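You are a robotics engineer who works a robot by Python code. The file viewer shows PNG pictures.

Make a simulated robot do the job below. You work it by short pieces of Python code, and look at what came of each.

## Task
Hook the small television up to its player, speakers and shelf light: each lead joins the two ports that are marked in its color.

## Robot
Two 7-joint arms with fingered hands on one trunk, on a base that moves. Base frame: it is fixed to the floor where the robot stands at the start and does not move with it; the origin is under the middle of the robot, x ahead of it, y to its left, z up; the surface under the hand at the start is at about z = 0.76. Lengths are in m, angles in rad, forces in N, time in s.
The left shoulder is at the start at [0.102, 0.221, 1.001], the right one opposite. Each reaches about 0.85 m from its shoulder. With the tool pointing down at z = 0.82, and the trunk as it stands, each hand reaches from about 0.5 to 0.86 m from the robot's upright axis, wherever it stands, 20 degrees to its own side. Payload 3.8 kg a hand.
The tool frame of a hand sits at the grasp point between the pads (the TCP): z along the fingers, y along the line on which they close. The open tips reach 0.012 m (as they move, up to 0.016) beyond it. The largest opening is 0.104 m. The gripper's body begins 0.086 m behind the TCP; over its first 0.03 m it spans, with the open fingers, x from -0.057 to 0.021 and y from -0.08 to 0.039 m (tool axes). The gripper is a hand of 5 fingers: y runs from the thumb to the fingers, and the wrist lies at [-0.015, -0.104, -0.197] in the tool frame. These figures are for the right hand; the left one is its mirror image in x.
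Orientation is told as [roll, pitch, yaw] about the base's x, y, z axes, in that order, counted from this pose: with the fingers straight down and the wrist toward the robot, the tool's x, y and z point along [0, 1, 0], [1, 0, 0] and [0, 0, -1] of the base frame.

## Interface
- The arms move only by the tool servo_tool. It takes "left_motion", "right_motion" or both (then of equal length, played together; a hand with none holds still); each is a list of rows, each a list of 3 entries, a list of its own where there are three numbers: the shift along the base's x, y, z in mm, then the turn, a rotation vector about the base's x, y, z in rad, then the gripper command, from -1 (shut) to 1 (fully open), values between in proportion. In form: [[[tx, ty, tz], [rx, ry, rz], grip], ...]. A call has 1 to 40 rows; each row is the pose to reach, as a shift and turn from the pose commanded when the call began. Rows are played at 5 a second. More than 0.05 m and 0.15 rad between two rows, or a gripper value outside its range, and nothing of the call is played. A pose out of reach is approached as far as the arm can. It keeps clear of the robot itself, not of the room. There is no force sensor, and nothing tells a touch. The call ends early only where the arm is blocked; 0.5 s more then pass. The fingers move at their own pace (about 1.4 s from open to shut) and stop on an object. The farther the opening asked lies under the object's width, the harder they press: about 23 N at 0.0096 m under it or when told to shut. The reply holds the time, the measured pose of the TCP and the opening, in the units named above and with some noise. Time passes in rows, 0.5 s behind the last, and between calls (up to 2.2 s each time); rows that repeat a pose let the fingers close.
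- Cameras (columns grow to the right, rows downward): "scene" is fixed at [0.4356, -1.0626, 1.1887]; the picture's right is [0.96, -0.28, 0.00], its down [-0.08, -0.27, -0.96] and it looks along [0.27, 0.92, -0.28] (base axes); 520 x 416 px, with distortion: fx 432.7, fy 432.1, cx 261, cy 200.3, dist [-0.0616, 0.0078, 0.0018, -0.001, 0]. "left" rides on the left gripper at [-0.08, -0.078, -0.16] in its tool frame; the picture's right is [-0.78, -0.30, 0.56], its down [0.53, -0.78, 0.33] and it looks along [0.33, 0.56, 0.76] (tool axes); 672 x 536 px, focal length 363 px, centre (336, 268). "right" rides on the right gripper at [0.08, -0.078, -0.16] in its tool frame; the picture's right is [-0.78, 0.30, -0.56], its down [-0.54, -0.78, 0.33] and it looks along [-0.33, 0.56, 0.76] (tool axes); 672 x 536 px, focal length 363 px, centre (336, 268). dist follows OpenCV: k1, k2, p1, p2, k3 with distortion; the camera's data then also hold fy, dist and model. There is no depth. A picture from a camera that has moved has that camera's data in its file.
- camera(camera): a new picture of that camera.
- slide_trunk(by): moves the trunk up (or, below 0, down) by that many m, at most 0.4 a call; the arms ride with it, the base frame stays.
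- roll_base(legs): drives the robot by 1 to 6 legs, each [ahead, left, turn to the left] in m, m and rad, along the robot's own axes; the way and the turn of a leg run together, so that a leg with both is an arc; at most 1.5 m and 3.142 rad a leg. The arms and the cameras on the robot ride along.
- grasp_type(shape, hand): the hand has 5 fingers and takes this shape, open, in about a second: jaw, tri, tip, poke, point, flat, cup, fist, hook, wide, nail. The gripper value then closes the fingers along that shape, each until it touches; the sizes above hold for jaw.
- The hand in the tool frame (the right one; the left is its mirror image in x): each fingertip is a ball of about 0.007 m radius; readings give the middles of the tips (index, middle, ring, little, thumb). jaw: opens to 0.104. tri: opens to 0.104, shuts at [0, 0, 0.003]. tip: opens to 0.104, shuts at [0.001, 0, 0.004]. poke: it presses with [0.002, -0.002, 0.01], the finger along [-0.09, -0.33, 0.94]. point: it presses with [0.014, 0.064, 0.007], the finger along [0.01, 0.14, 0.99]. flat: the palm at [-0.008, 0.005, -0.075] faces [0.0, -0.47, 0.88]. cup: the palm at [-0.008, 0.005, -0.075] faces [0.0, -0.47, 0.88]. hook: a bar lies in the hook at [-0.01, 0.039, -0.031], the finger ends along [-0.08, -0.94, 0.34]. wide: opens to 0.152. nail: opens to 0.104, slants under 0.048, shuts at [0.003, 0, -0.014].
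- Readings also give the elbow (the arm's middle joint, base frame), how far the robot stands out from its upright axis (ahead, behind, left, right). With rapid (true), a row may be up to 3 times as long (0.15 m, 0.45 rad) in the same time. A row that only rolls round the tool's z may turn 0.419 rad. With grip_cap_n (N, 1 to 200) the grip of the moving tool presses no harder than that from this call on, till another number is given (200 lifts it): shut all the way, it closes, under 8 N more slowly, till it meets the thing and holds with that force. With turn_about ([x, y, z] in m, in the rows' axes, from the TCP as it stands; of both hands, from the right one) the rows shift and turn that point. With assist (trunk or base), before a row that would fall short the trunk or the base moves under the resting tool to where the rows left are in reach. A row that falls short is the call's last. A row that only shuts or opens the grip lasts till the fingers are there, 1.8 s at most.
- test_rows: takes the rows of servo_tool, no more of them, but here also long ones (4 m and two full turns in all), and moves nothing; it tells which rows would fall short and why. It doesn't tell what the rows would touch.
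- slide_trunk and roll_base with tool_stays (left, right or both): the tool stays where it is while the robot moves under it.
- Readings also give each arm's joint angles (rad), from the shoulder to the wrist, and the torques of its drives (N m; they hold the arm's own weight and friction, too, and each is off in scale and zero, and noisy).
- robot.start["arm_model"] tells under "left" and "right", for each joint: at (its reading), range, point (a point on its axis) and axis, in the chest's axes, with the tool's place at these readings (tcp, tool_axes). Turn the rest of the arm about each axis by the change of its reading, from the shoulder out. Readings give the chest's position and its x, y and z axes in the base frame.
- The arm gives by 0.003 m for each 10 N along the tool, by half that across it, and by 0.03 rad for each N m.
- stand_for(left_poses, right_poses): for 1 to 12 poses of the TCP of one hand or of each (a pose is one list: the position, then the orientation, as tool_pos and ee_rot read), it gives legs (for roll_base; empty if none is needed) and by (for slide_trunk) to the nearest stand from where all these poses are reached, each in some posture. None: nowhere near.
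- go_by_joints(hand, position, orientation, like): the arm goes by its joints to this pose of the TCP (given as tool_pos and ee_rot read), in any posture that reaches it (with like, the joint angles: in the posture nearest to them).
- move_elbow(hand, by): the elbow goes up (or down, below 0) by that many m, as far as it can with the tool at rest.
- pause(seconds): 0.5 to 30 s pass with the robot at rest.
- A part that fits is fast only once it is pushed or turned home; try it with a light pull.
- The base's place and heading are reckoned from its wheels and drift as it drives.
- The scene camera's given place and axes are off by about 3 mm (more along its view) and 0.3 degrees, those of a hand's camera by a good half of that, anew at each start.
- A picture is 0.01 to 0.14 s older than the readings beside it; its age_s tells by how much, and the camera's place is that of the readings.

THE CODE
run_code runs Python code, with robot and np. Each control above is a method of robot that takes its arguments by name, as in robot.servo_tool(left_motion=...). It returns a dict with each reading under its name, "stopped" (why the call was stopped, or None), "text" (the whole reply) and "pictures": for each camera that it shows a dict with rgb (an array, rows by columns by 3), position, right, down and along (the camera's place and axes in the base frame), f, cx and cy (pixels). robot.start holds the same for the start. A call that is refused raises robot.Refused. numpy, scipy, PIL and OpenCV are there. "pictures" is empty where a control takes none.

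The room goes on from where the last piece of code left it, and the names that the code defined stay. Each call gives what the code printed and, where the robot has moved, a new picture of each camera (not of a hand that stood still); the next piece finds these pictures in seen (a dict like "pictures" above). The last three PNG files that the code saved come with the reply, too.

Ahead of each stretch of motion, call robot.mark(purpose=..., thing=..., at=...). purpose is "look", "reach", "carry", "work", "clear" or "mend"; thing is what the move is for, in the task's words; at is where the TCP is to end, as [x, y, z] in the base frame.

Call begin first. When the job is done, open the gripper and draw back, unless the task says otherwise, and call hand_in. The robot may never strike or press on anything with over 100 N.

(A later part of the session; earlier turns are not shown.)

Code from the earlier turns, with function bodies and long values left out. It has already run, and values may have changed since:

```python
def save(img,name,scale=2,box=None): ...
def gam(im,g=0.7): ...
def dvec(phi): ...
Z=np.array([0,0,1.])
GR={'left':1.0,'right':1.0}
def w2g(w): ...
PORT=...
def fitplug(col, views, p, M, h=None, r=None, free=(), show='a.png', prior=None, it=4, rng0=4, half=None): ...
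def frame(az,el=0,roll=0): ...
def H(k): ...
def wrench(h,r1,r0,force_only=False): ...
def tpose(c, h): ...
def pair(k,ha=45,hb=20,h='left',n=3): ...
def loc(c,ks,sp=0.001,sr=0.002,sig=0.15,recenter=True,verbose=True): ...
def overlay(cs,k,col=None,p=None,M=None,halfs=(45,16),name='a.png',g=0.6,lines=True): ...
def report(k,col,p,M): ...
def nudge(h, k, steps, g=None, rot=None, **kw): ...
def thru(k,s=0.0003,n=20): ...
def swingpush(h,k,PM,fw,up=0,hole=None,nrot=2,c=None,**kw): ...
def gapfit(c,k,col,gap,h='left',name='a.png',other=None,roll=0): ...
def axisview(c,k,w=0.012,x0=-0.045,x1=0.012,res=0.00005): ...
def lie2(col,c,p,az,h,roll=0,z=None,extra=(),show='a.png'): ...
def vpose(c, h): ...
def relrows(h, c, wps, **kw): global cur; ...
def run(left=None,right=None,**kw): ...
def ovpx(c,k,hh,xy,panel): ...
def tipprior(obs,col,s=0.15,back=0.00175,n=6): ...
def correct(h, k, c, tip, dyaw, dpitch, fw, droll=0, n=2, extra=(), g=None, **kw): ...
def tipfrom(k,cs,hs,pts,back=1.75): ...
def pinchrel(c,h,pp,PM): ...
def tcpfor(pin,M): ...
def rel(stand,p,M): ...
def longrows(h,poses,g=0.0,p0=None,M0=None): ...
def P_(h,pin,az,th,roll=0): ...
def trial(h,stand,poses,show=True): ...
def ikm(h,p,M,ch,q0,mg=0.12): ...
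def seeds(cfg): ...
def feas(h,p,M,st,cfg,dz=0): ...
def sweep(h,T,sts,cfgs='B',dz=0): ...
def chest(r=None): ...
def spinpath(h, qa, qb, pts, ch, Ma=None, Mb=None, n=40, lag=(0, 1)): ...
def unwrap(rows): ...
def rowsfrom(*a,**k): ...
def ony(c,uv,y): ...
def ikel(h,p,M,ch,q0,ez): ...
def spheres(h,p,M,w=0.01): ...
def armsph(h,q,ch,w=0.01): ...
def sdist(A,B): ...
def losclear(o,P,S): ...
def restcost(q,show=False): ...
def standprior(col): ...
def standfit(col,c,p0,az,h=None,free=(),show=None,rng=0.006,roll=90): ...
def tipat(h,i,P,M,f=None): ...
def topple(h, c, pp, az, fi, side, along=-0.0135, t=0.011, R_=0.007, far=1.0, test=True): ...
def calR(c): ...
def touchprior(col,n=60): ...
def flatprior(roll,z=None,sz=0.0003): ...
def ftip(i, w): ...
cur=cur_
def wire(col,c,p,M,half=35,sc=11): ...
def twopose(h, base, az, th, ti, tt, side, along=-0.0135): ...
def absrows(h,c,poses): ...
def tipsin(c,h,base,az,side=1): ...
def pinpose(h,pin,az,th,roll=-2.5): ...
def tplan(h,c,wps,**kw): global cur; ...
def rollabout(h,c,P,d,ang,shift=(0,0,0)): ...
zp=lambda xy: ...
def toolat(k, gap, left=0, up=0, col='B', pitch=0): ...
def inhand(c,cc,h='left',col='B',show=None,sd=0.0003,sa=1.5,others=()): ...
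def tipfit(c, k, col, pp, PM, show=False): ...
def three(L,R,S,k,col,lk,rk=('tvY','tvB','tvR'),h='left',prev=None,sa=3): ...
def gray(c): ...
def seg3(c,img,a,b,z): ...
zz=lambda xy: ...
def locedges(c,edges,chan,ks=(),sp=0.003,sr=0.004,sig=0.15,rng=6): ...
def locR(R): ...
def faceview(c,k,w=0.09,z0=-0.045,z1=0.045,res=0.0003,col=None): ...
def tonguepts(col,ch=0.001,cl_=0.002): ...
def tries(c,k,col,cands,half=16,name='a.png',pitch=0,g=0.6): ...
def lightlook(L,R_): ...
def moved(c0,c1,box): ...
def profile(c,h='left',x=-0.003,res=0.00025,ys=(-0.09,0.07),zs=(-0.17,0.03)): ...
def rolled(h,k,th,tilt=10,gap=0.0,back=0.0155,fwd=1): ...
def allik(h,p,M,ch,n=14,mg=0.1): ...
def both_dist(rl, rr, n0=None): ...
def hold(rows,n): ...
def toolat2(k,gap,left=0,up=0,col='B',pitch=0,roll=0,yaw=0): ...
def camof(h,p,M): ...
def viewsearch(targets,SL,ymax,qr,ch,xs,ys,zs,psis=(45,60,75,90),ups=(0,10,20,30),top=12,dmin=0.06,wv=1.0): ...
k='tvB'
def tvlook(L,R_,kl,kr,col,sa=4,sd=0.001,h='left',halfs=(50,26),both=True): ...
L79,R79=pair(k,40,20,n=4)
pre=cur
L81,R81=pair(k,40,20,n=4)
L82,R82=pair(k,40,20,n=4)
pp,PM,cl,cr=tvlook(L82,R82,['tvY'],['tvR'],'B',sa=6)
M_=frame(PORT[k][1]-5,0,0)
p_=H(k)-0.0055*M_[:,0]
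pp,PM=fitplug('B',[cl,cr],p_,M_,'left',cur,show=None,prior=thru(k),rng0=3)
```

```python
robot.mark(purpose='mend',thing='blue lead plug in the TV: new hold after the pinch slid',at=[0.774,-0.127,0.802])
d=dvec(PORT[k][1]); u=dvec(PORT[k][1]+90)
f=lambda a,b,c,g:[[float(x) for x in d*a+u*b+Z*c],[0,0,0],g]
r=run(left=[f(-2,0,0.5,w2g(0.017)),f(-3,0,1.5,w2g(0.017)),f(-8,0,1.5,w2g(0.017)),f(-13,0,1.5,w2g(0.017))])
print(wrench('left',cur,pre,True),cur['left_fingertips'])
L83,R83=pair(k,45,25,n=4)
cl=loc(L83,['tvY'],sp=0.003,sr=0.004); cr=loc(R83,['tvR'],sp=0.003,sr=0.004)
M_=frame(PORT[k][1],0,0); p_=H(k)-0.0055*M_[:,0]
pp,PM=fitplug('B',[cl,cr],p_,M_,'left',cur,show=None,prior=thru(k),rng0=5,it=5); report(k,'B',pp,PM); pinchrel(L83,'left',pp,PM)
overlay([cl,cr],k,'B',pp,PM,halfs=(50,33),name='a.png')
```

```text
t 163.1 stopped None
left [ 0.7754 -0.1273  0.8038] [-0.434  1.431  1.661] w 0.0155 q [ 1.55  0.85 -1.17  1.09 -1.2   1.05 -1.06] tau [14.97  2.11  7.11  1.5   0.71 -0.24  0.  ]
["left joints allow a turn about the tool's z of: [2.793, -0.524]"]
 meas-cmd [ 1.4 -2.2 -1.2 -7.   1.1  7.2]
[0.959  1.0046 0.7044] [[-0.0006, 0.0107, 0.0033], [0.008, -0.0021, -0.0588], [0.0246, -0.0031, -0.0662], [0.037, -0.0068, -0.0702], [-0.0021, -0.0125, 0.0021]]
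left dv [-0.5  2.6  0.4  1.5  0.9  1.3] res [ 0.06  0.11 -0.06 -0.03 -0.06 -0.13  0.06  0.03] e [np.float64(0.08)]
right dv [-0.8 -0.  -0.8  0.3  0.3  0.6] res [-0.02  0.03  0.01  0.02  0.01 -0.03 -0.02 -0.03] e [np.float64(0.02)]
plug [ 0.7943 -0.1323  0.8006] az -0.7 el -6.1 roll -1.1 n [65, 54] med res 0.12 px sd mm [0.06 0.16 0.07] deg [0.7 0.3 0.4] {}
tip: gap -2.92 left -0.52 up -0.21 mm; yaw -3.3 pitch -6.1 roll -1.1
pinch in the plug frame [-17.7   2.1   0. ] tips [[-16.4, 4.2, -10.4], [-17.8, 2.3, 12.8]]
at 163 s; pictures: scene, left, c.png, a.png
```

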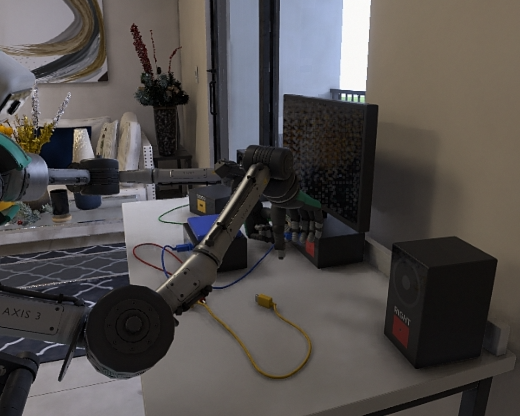

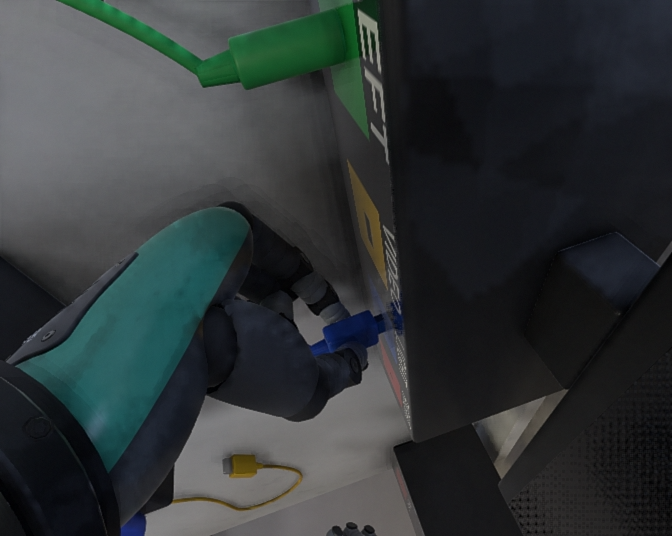

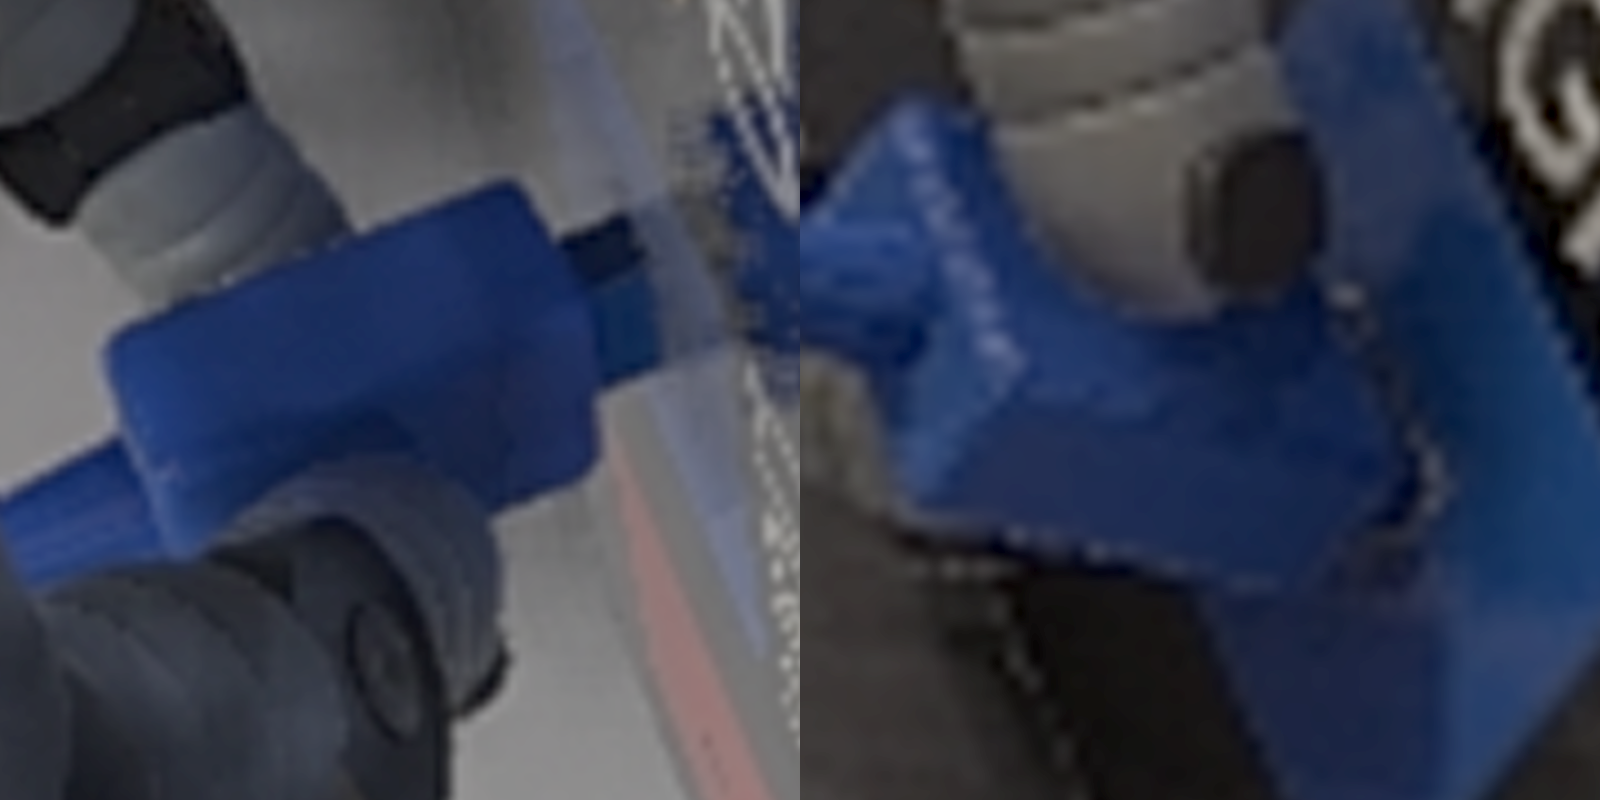

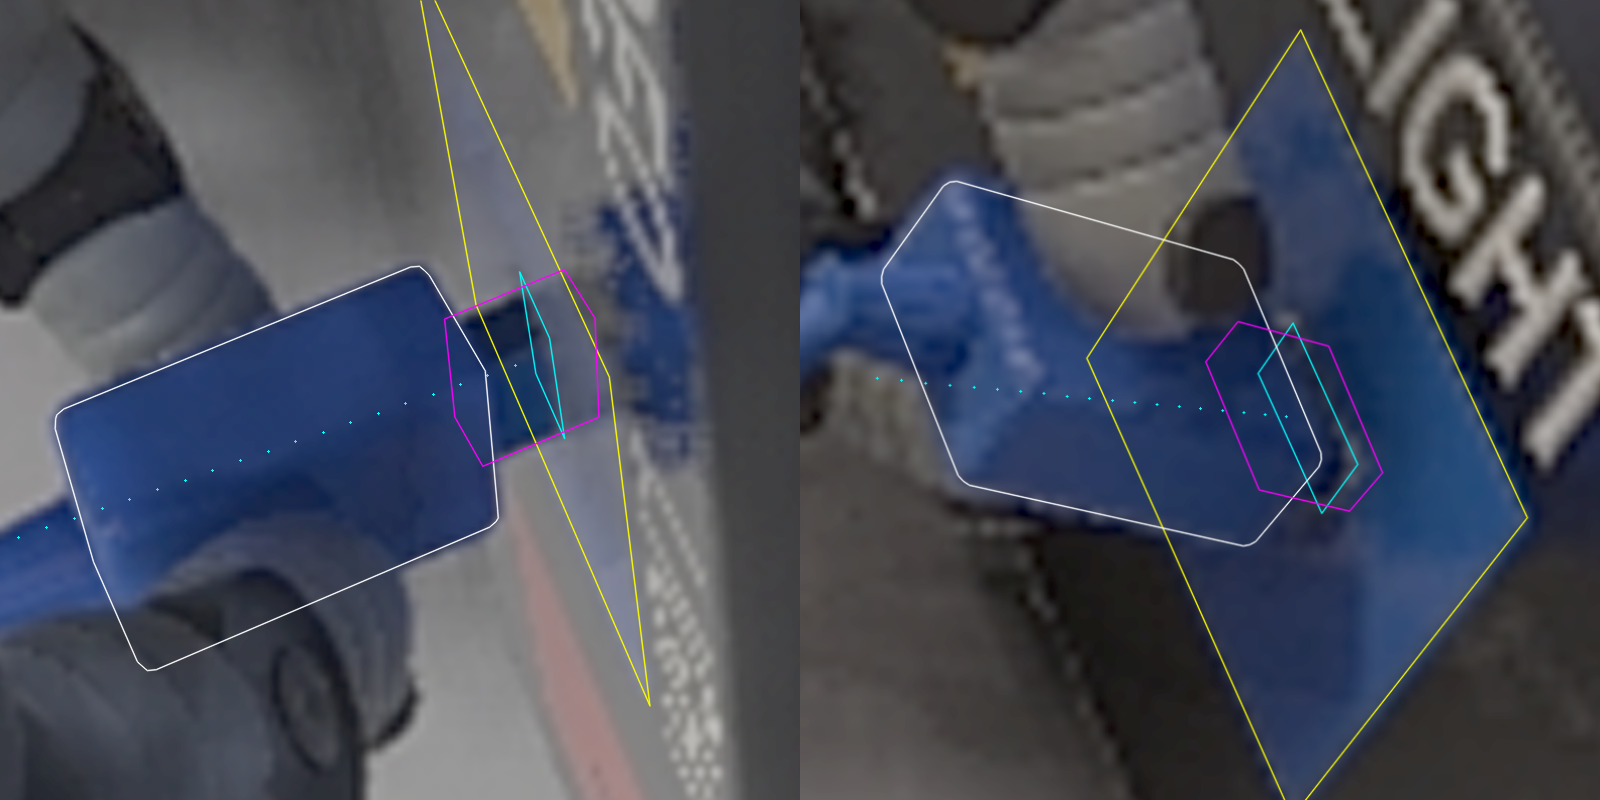

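```python
r=run(left=[f(0,-2.8,-1.0,GR['left'])]*2)
r=run(left=[f(0,0,0,-1)],grip_cap_n=20)
print(wrench('left',cur,pre,True),cur['left_fingertips'])
L84,R84=pair(k,45,25,n=4)
def slotlook(L,R_,p0,M0,col='B',kl=['tvY'],kr=['tvR'],h='left'):
    global cl,cr
    cl=loc(L,kl,sp=0.003,sr=0.004); cr=loc(R_,kr,sp=0.003,sr=0.004)
    pp,PM=fitplug(col,[cl,cr],p0,M0,h,cur,show=None,prior=thru(k),rng0=5,it=5); report(k,col,pp,PM); pinchrel(L,h,pp,PM)
    overlay([cl,cr],k,col,pp,PM,halfs=(50,33),name='a.png'); return pp,PM
pp,PM=slotlook(L84,R84,pp,frame(PORT[k][1]-1,-3,0))
```

```text
t 163.6 stopped None
left [ 0.7763 -0.1274  0.8026] [-0.429  1.432  1.662] w 0.017 q [ 1.55  0.84 -1.18  1.08 -1.2   1.05 -1.06] tau [15.65  2.52  7.11  2.56  0.61 -0.61  0.1 ]
["left joints allow a turn about the tool's z of: [2.793, -0.524]"]
 meas-cmd [ 2.2  0.5 -1.4 -8.   1.7  3.2]
t 164.6 stopped None
left [ 0.7752 -0.1292  0.8007] [-0.417  1.43   1.675] w 0.0115 q [ 1.55  0.84 -1.18  1.08 -1.2   1.05 -1.05] tau [16.61  2.85  8.95  1.57  0.78 -0.92  0.12]
["left joints allow a turn about the tool's z of: [2.793, -0.524]"]
 meas-cmd [ 1.1 -1.3 -3.3 -6.2  3.6  4.3]
[-1.08    0.0455 -1.7325] [[-0.0038, 0.0093, 0.0021], [0.0082, -0.0029, -0.0572], [0.0252, -0.0053, -0.0639], [0.0358, -0.0057, -0.0684], [-0.0012, -0.0091, 0.0005]]
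left dv [-0.3  1.2  0.1  0.3 -1.1  1.3] res [ 0.07  0.05 -0.05 -0.05 -0.09 -0.06  0.05  0.04] e [np.float64(0.08)]
right dv [-0.8 -0.  -0.6  0.2  0.4  0.5] res [-0.01  0.01  0.01  0.02 -0.   -0.01 -0.02 -0.02] e [np.float64(0.03)]
plug [ 0.7943 -0.1326  0.7998] az 2.2 el 0.8 roll -0.9 n [65, 60] med res 0.16 px sd mm [0.07 0.13 0.07] deg [0.6 0.3 0.4] {}
tip: gap -2.97 left -0.37 up 0.10 mm; yaw -0.4 pitch 0.8 roll -0.9
pinch in the plug frame [-17.5   1.4   1.2] tips [[-15.0, 5.8, -7.5], [-17.6, 3.2, 10.7]]
at 165 s; pictures: scene, left, c.png, a.png
```

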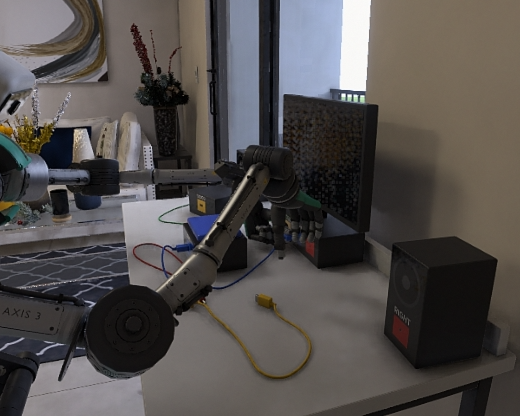

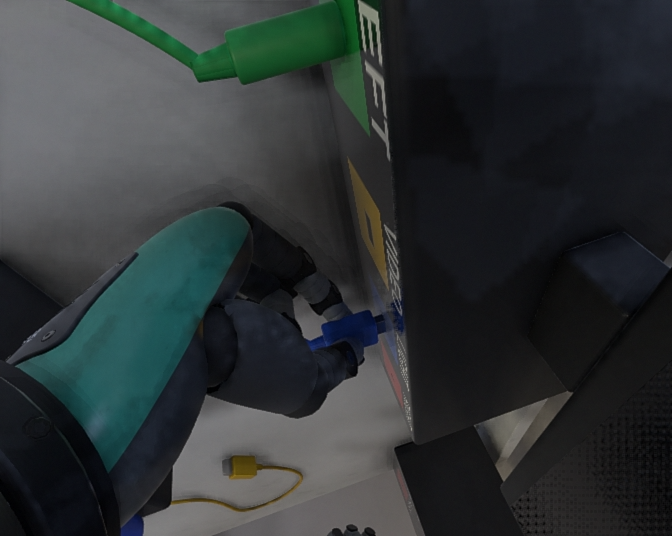

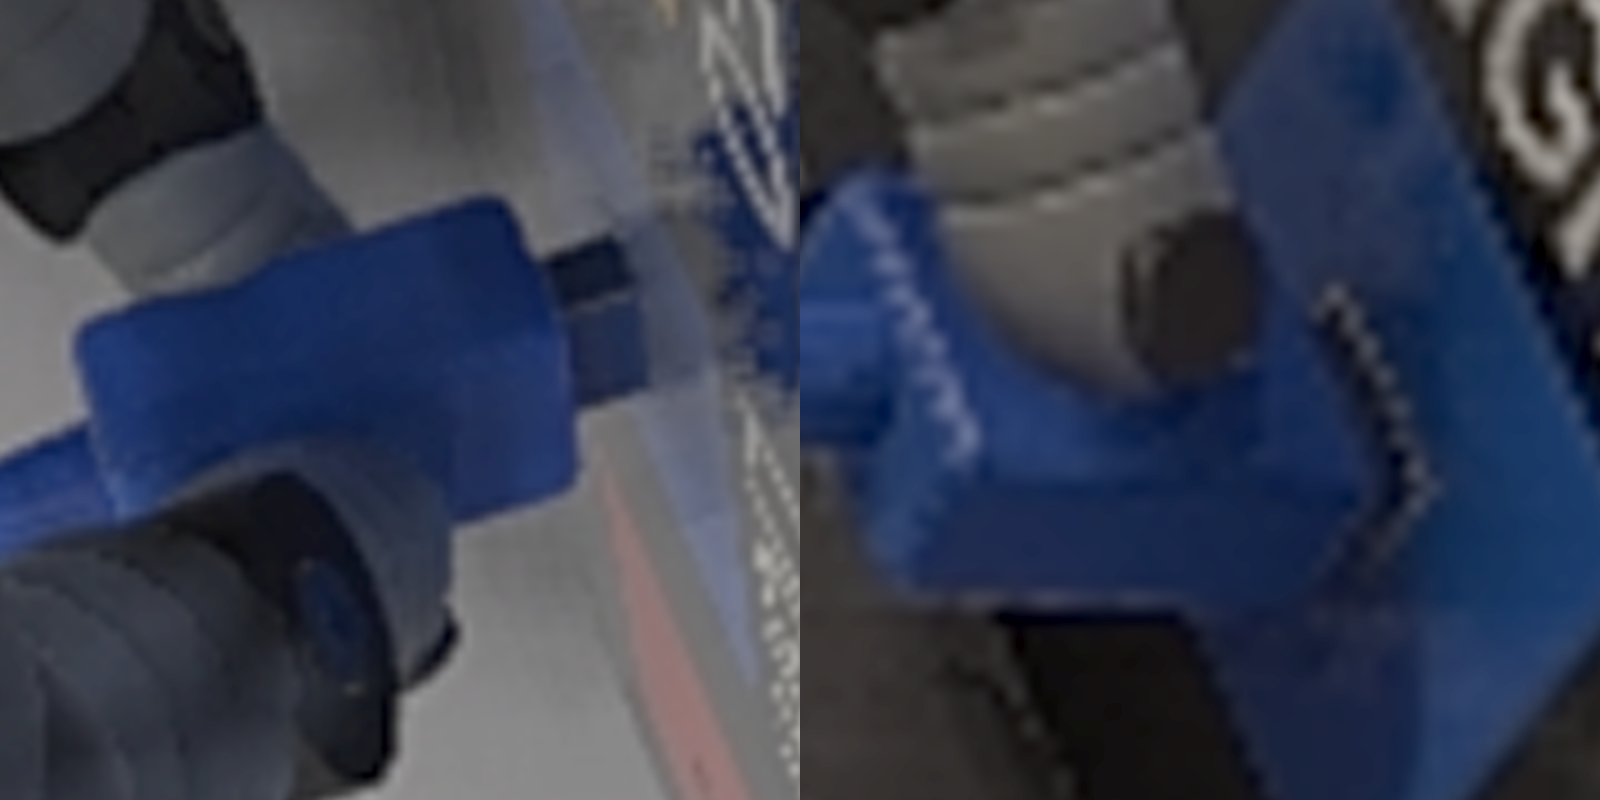

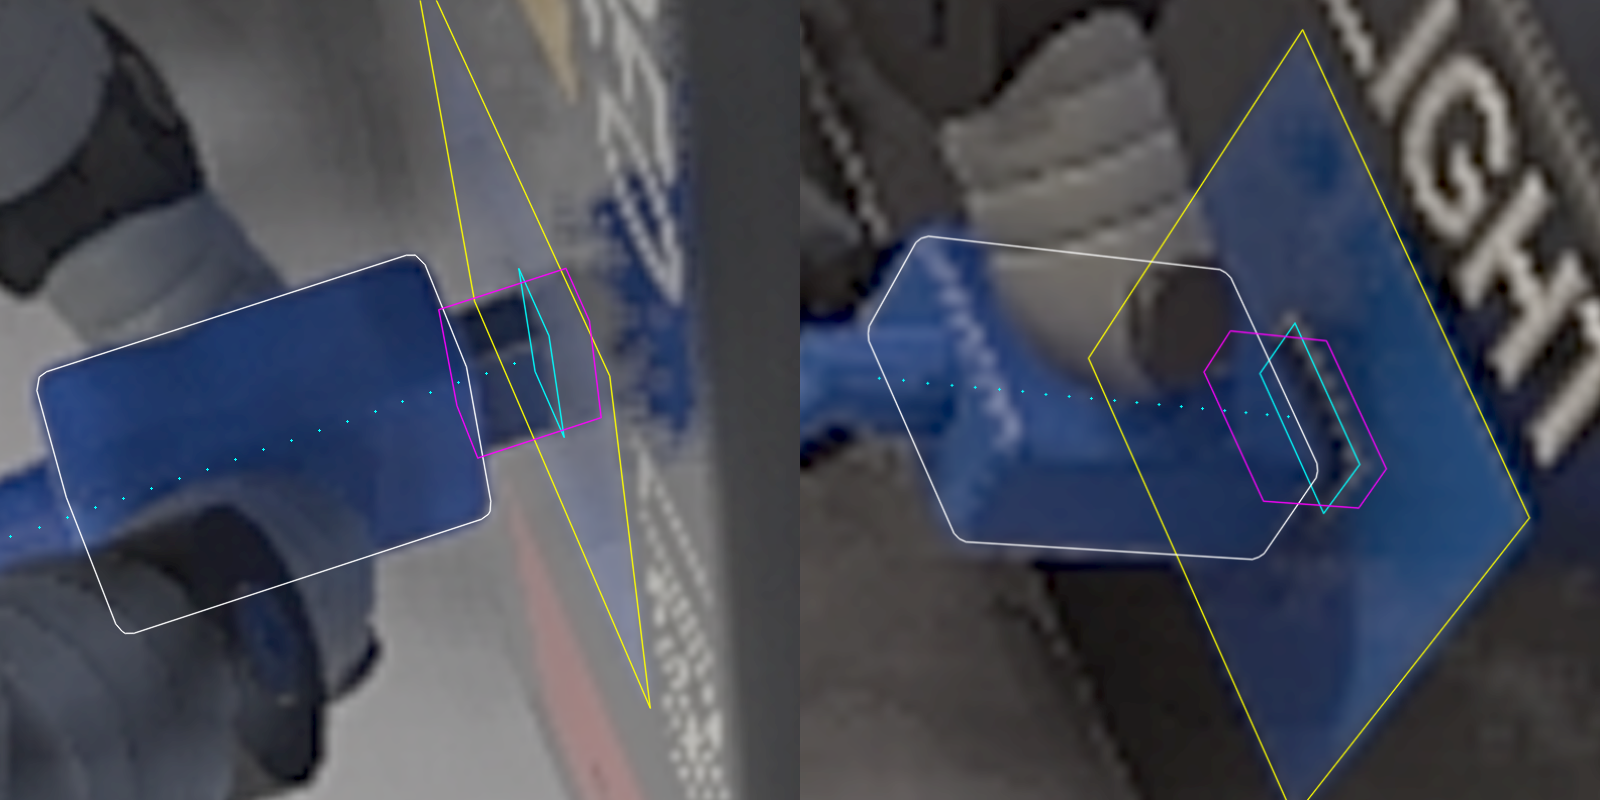

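```python
robot.mark(purpose='work',thing='blue lead plug into the TV',at=[0.783,-0.129,0.801])
r=nudge('left',k,[(3,-0.7,0.3),(6,-1.4,0.6),(9,-1.4,0.6)])
print(wrench('left',cur,pre,True),cur['left_fingertips'])
L85,R85=pair(k,45,25,n=4)
pp,PM=slotlook(L85,R85,pp+d*0.004,frame(PORT[k][1],0,0))
print(moved(R79,R85,(280,140,360,230)))
```

```text
t 165.7 stopped None
left [ 0.7811 -0.1282  0.8009] [-0.395  1.429  1.693] w 0.0115 q [ 1.56  0.81 -1.18  1.03 -1.2   1.07 -1.08] tau [19.17  0.8   9.83  1.8   0.82 -2.64  0.27]
["left joints allow a turn about the tool's z of: [2.618, -0.349]"]
 meas-cmd [-2.1  0.7 -3.7 -5.5  6.8  0.6]
[-11.1066   3.0279  -1.3259] [[-0.0014, 0.0103, 0.0031], [0.0079, -0.0027, -0.0586], [0.0253, -0.0044, -0.066], [0.0362, -0.0063, -0.0704], [0.0002, -0.0081, 0.0018]]
left dv [-0.   2.   0.4  2.2  1.2  0.7] res [ 0.07  0.11  0.03  0.01 -0.04 -0.21  0.04 -0.03] e [np.float64(0.07)]
right dv [-0.8  0.3 -0.2  0.3  0.   0.8] res [-0.01  0.01  0.02  0.03  0.01 -0.02 -0.02 -0.04] e [np.float64(0.02)]
plug [ 0.7987 -0.1324  0.7998] az 3.9 el 1.8 roll -1.1 n [39, 44] med res 0.10 px sd mm [0.17 0.14 0.08] deg [0.6 0.4 0.5] {}
tip: gap -7.44 left -0.08 up 0.28 mm; yaw 1.2 pitch 1.8 roll -1.1
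pinch in the plug frame [-15.5   1.5   1.4] tips [[-14.8, 4.1, -8.6], [-16.1, 1.6, 9.7]]
[-0.04  0.83]
at 166 s; pictures: scene, left, c.png, a.png
```

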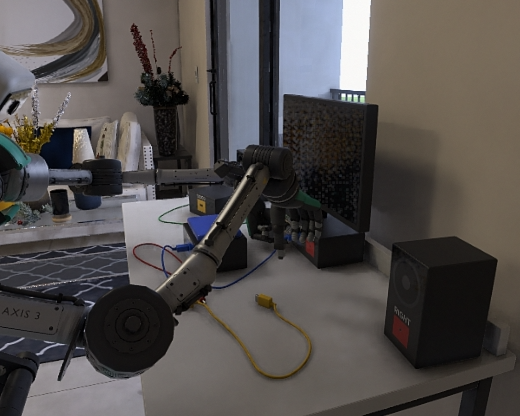

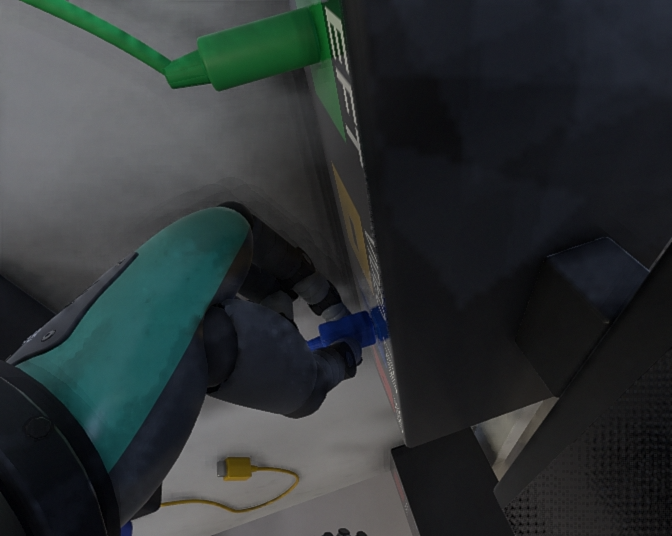

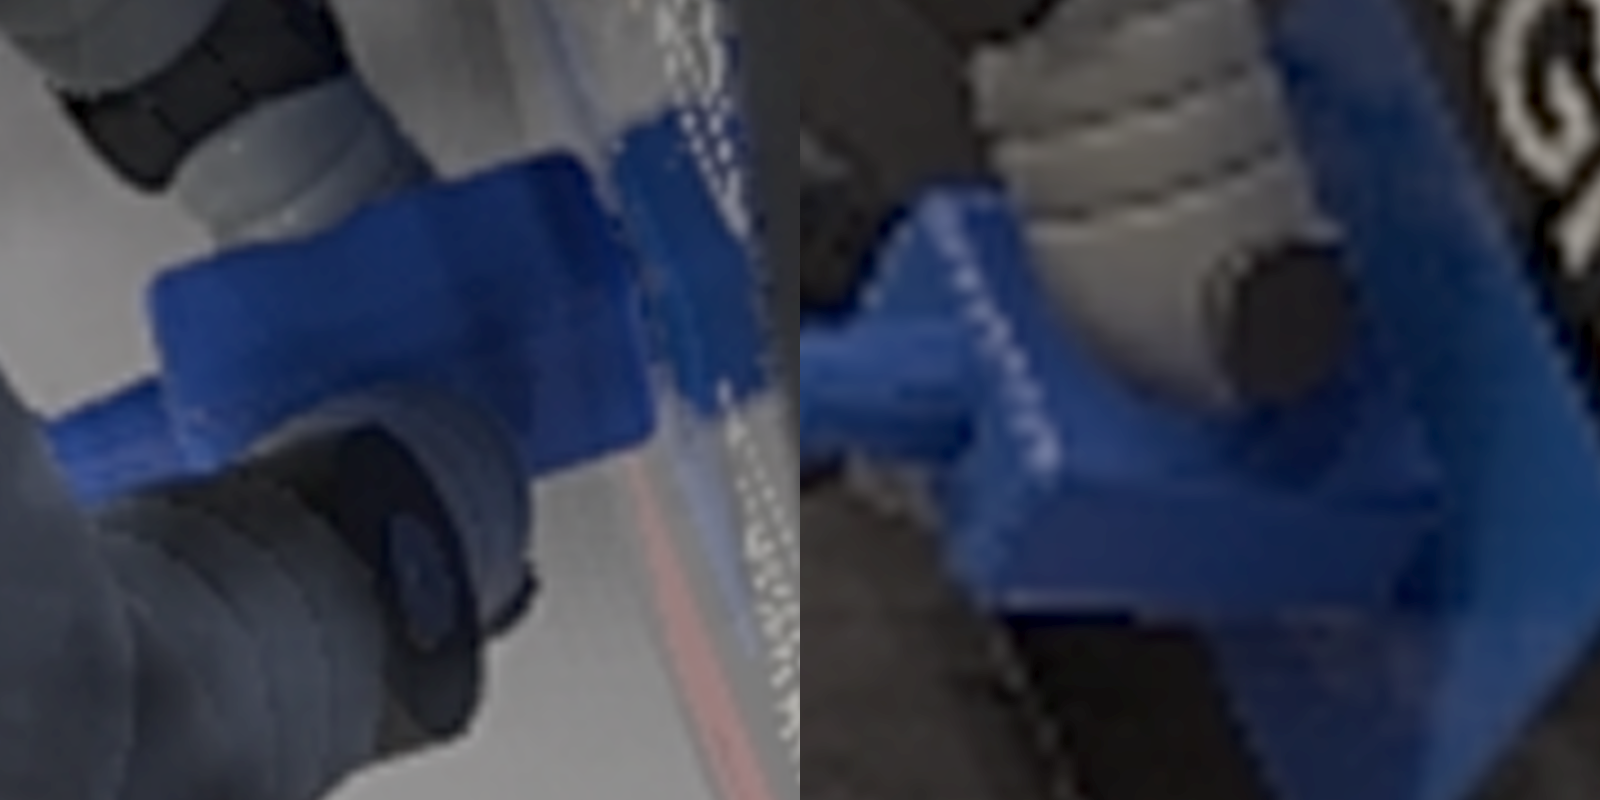

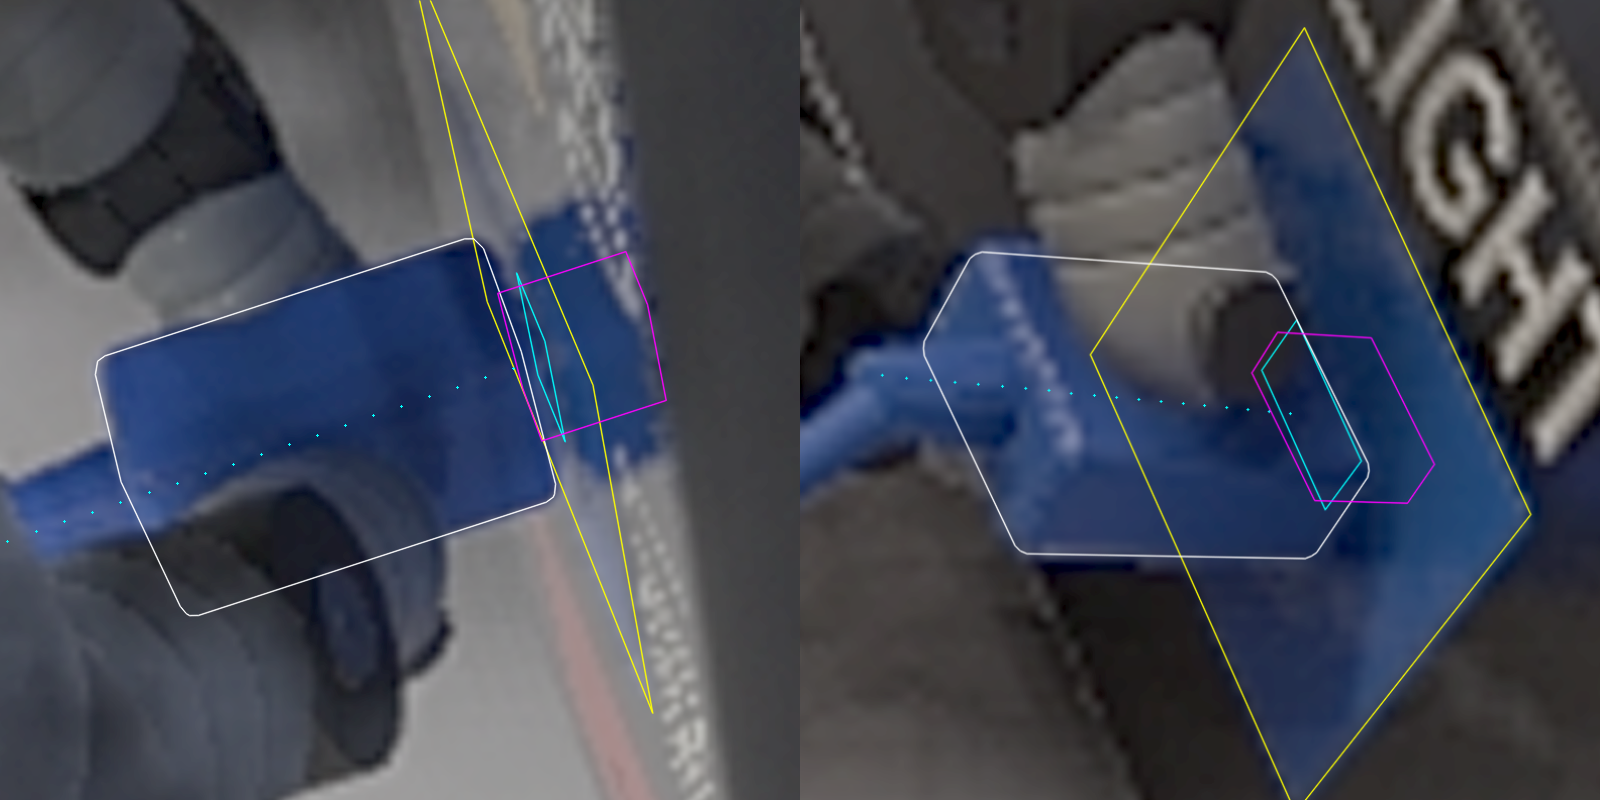

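```python
print('before',moved(R79,R85,(280,140,360,230)),moved(R79,R85,(60,100,150,230)),moved(R79,R85,(130,430,230,530)))
r=nudge('left',k,[(1.5,0.3,0.3),(3,0.4,0.5)])
print(wrench('left',cur,pre,True),cur['left_fingertips'])
L86,R86=pair(k,45,25,n=4)
pp,PM=slotlook(L86,R86,pp+d*0.001,frame(PORT[k][1],0,0))
print(moved(R79,R86,(280,140,360,230)),moved(R79,R86,(60,100,150,230)),moved(R79,R86,(130,430,230,530)))
```

```text
before [-0.04  0.83] [0.21 0.81] [0.04 0.57]
t 166.6 stopped None
left [ 0.783  -0.1282  0.8024] [-0.383  1.427  1.706] w 0.0115 q [ 1.57  0.8  -1.17  1.01 -1.2   1.08 -1.08] tau [20.07  0.73  9.82  0.79  0.53 -3.81  0.35]
["left joints allow a turn about the tool's z of: [2.618, -0.349]"]
 meas-cmd [-3.1  0.1 -2.7 -3.8  8.7  1.7]
[-17.7924   3.1672  -0.0823] [[-0.0014, 0.0103, 0.0031], [0.0079, -0.0027, -0.0586], [0.0253, -0.0044, -0.066], [0.0362, -0.0063, -0.0704], [0.0002, -0.0081, 0.0018]]
left dv [-0.6  1.   0.2  1.5  1.4  0.6] res [ 0.04  0.02  0.01  0.06 -0.02 -0.06  0.03 -0.07] e [np.float64(0.07)]
right dv [-0.5 -0.1 -0.8 -0.3  0.3  0. ] res [-0.03 -0.    0.02 -0.    0.03 -0.01 -0.02 -0.01] e [np.float64(0.03)]
plug [ 0.7995 -0.1328  0.7999] az 2.3 el -0.3 roll -0.1 n [36, 45] med res 0.10 px sd mm [0.17 0.2  0.11] deg [0.6 0.4 0.6] {}
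tip: gap -8.21 left -0.82 up 0.06 mm; yaw -0.4 pitch -0.3 roll -0.1
pinch in the plug frame [-15.4   1.4   1.4] tips [[-14.5, 3.8, -8.7], [-16.3, 1.6, 9.6]]
[0.06 1.21] [1.09 0.96] [0.84 0.1 ]
at 167 s; pictures: scene, c.png, a.png
```

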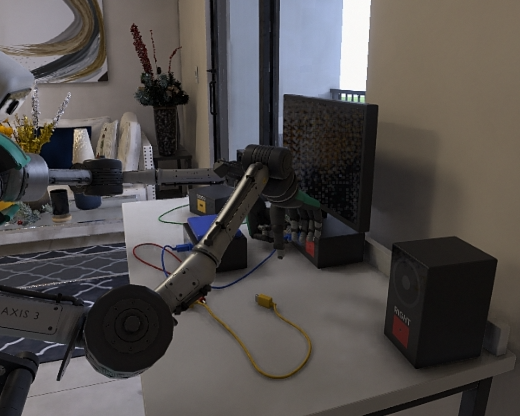

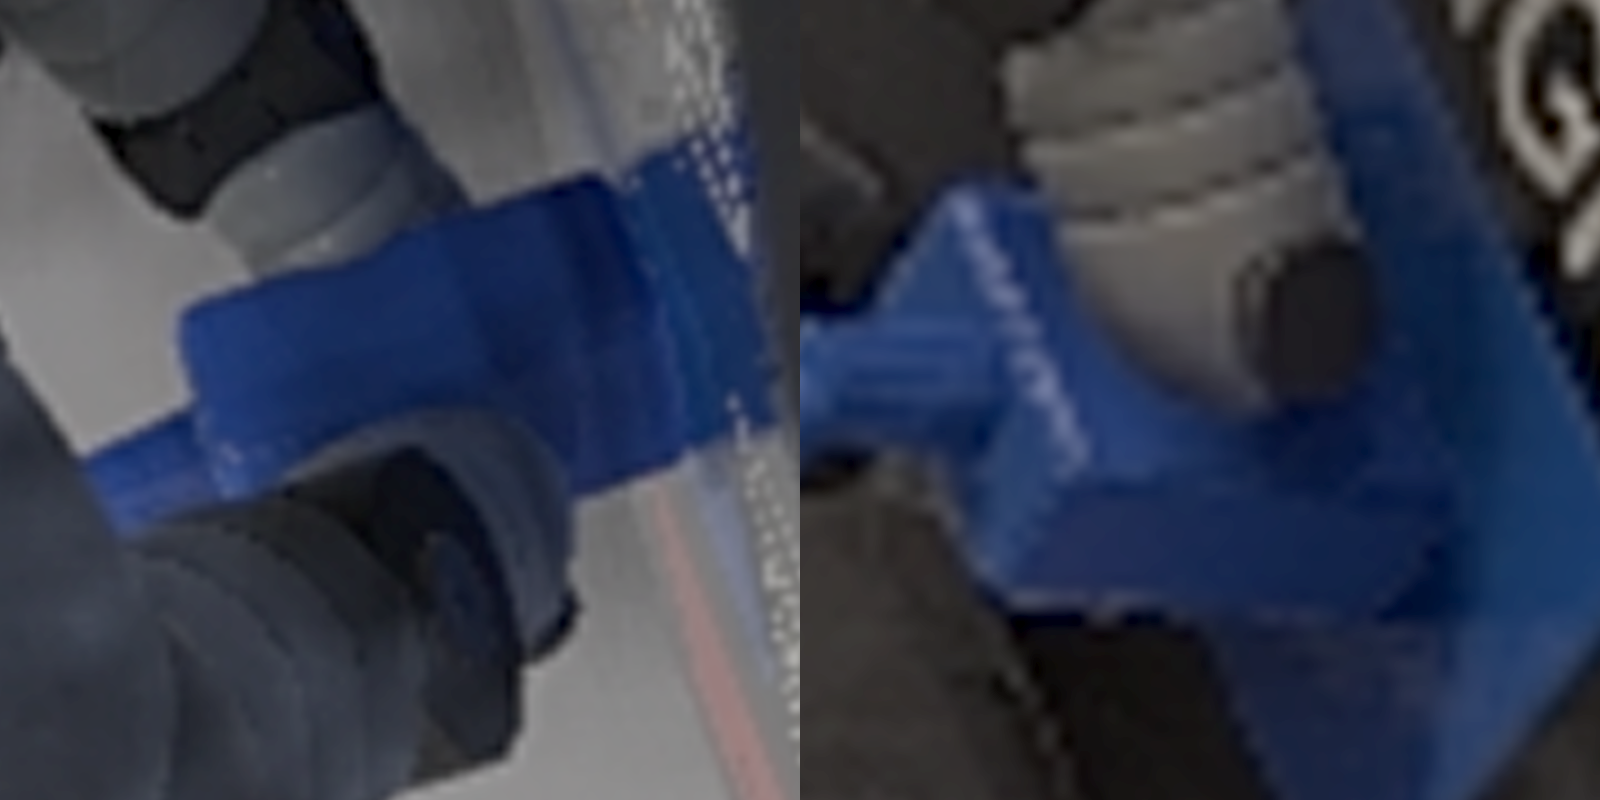

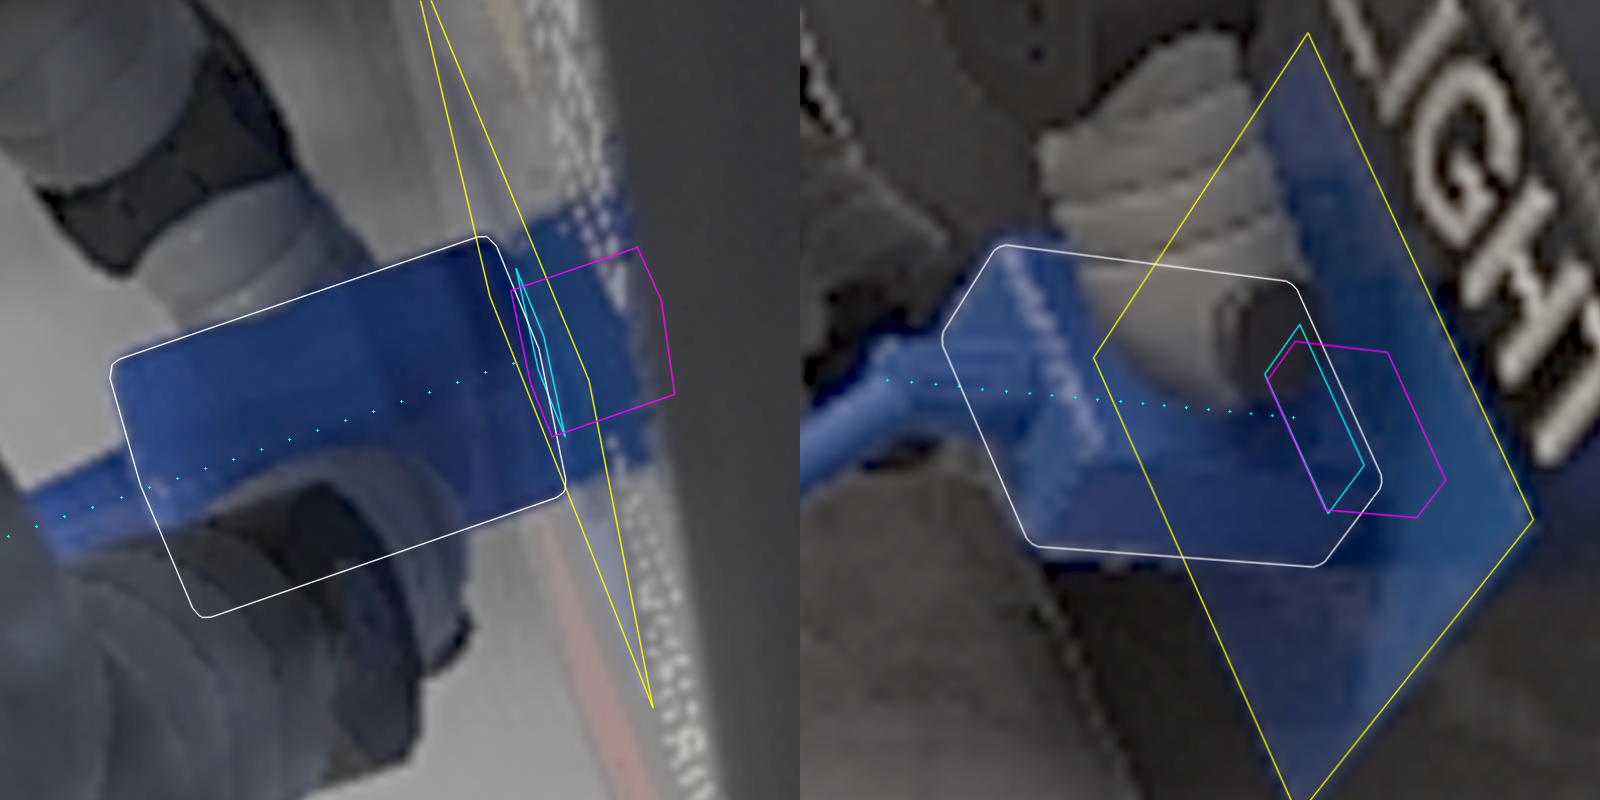

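```python
robot.mark(purpose='work',thing='blue lead plug in the TV: light pull',at=[0.780,-0.129,0.802])
r=nudge('left',k,[(-3.5,0.4,-0.3),(-7.5,0.8,-0.6)])
print(wrench('left',cur,pre,True),cur['left_fingertips'])
L87,R87=pair(k,45,25,n=4)
pp,PM=slotlook(L87,R87,pp,frame(PORT[k][1],0,0))
print(moved(R79,R87,(280,140,360,230)),moved(R79,R87,(60,100,150,230)),moved(R79,R87,(130,430,230,530)))
```

```text
t 167.4 stopped None
left [ 0.78   -0.1293  0.8029] [-0.422  1.429  1.669] w 0.0115 q [ 1.56  0.82 -1.17  1.05 -1.2   1.06 -1.06] tau [16.25  1.84  8.42  2.35  0.88 -0.97 -0.01]
["left joints allow a turn about the tool's z of: [2.618, -0.524]"]
 meas-cmd [ 1.4 -1.4 -1.6 -5.1  3.   3.3]
[-2.1217  2.0871 -0.8246] [[-0.0014, 0.0103, 0.0031], [0.0079, -0.0027, -0.0586], [0.0253, -0.0044, -0.066], [0.0362, -0.0063, -0.0704], [-0.0022, -0.0091, 0.0016]]
left dv [-0.3  2.   0.3  1.2 -0.1  1. ] res [ 0.07 -0.   -0.03  0.04 -0.07 -0.02  0.05 -0.04] e [np.float64(0.07)]
right dv [-1.2  0.  -0.4 -0.3  0.2  0.2] res [-0.01  0.   -0.    0.    0.03 -0.02  0.03 -0.02] e [np.float64(0.03)]
plug [ 0.7995 -0.1329  0.7999] az 2.5 el -1.2 roll -0.9 n [41, 45] med res 0.10 px sd mm [0.11 0.19 0.1 ] deg [0.6 0.4 0.6] {}
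tip: gap -8.17 left -0.83 up -0.08 mm; yaw -0.2 pitch -1.2 roll -0.9
pinch in the plug frame [-17.6   1.5   1.3] tips [[-16.4, 4.1, -8.7], [-16.6, 2.7, 10.7]]
[-0.68 -0.07] [-1.4   0.62] [-1.07  0.38]
at 167 s; pictures: scene, c.png, a.png
```

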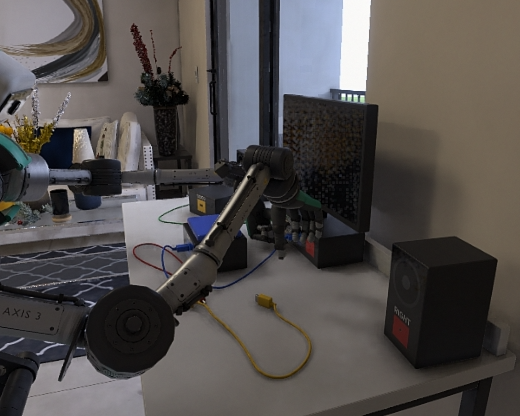

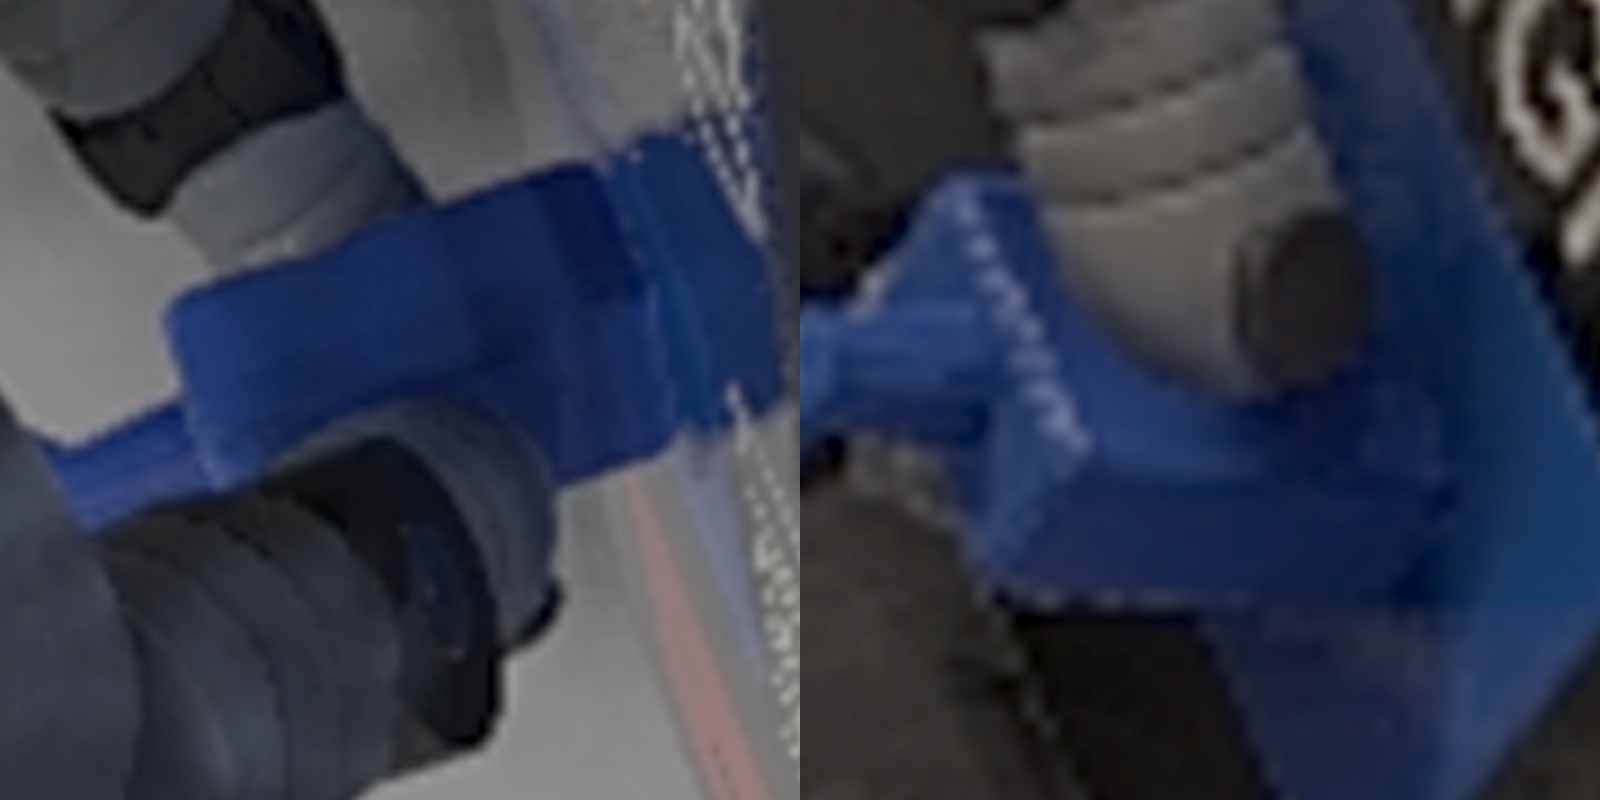

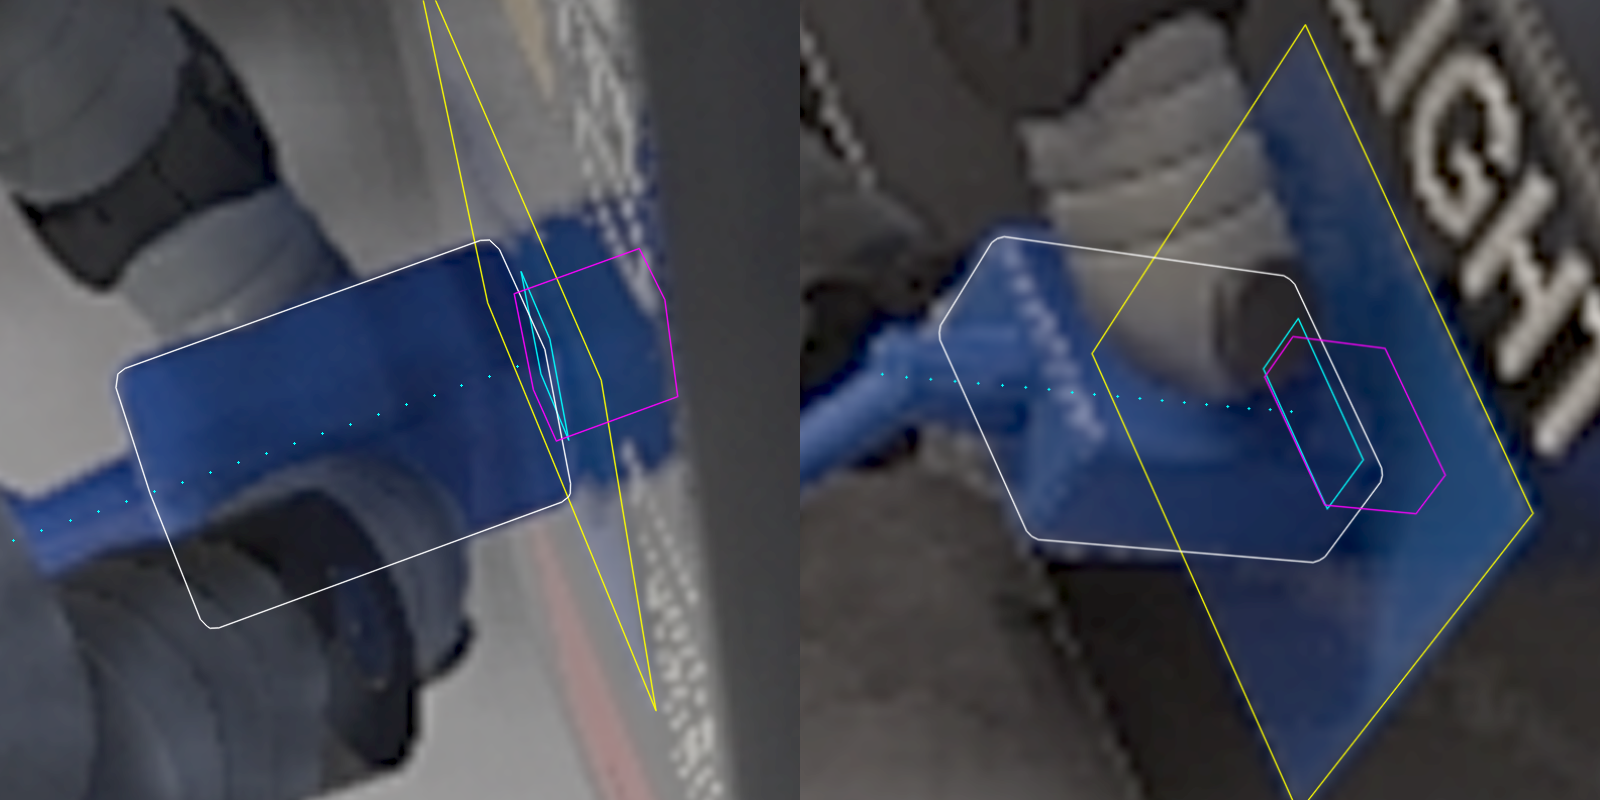

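```python
r=nudge('left',k,[(-1.5,0,0),(-2.8,0,0)])
print(wrench('left',cur,pre,True),cur['left_fingertips'])
L88,R88=pair(k,45,25,n=4)
pp,PM=slotlook(L88,R88,pp,frame(PORT[k][1],0,0))
```

```text
t 168.0 stopped None
left [ 0.7814 -0.1295  0.8032] [-0.443  1.431  1.648] w 0.0115 q [ 1.57  0.83 -1.21  1.06 -1.18  1.04 -1.07] tau [15.46  1.98  7.16  2.66  0.95  0.06  0.  ]
["left joints allow a turn about the tool's z of: [2.618, -0.524]"]
 meas-cmd [ 5.6 -1.5 -1.3 -6.8 -0.1  3.1]
[ 2.8622  1.7902 -0.2384] [[-0.0038, 0.0102, 0.0032], [0.0079, -0.0027, -0.0586], [0.0253, -0.0044, -0.066], [0.0362, -0.0063, -0.0704], [-0.0032, -0.0092, 0.0012]]
left dv [-1.3  0.6  0.7  1.   0.9 -0.1] res [ 0.04  0.09 -0.   -0.02 -0.02 -0.13  0.04  0.01] e [np.float64(0.07)]
right dv [-1.2 -0.  -0.4 -0.4  0.1  0.9] res [ 0.   -0.    0.03  0.01  0.03 -0.02  0.   -0.03] e [np.float64(0.02)]
plug [ 0.7995 -0.1326  0.8   ] az 3.1 el -1.6 roll -1.4 n [32, 48] med res 0.12 px sd mm [0.16 0.23 0.1 ] deg [1.  0.4 0.6] {}
tip: gap -8.19 left -0.46 up -0.13 mm; yaw 0.5 pitch -1.6 roll -1.4
pinch in the plug frame [-18.6   0.8   0.9] tips [[-15.1, 4.4, -8.8], [-17.0, 2.7, 10.6]]
at 168 s; pictures: scene, c.png, a.png
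```

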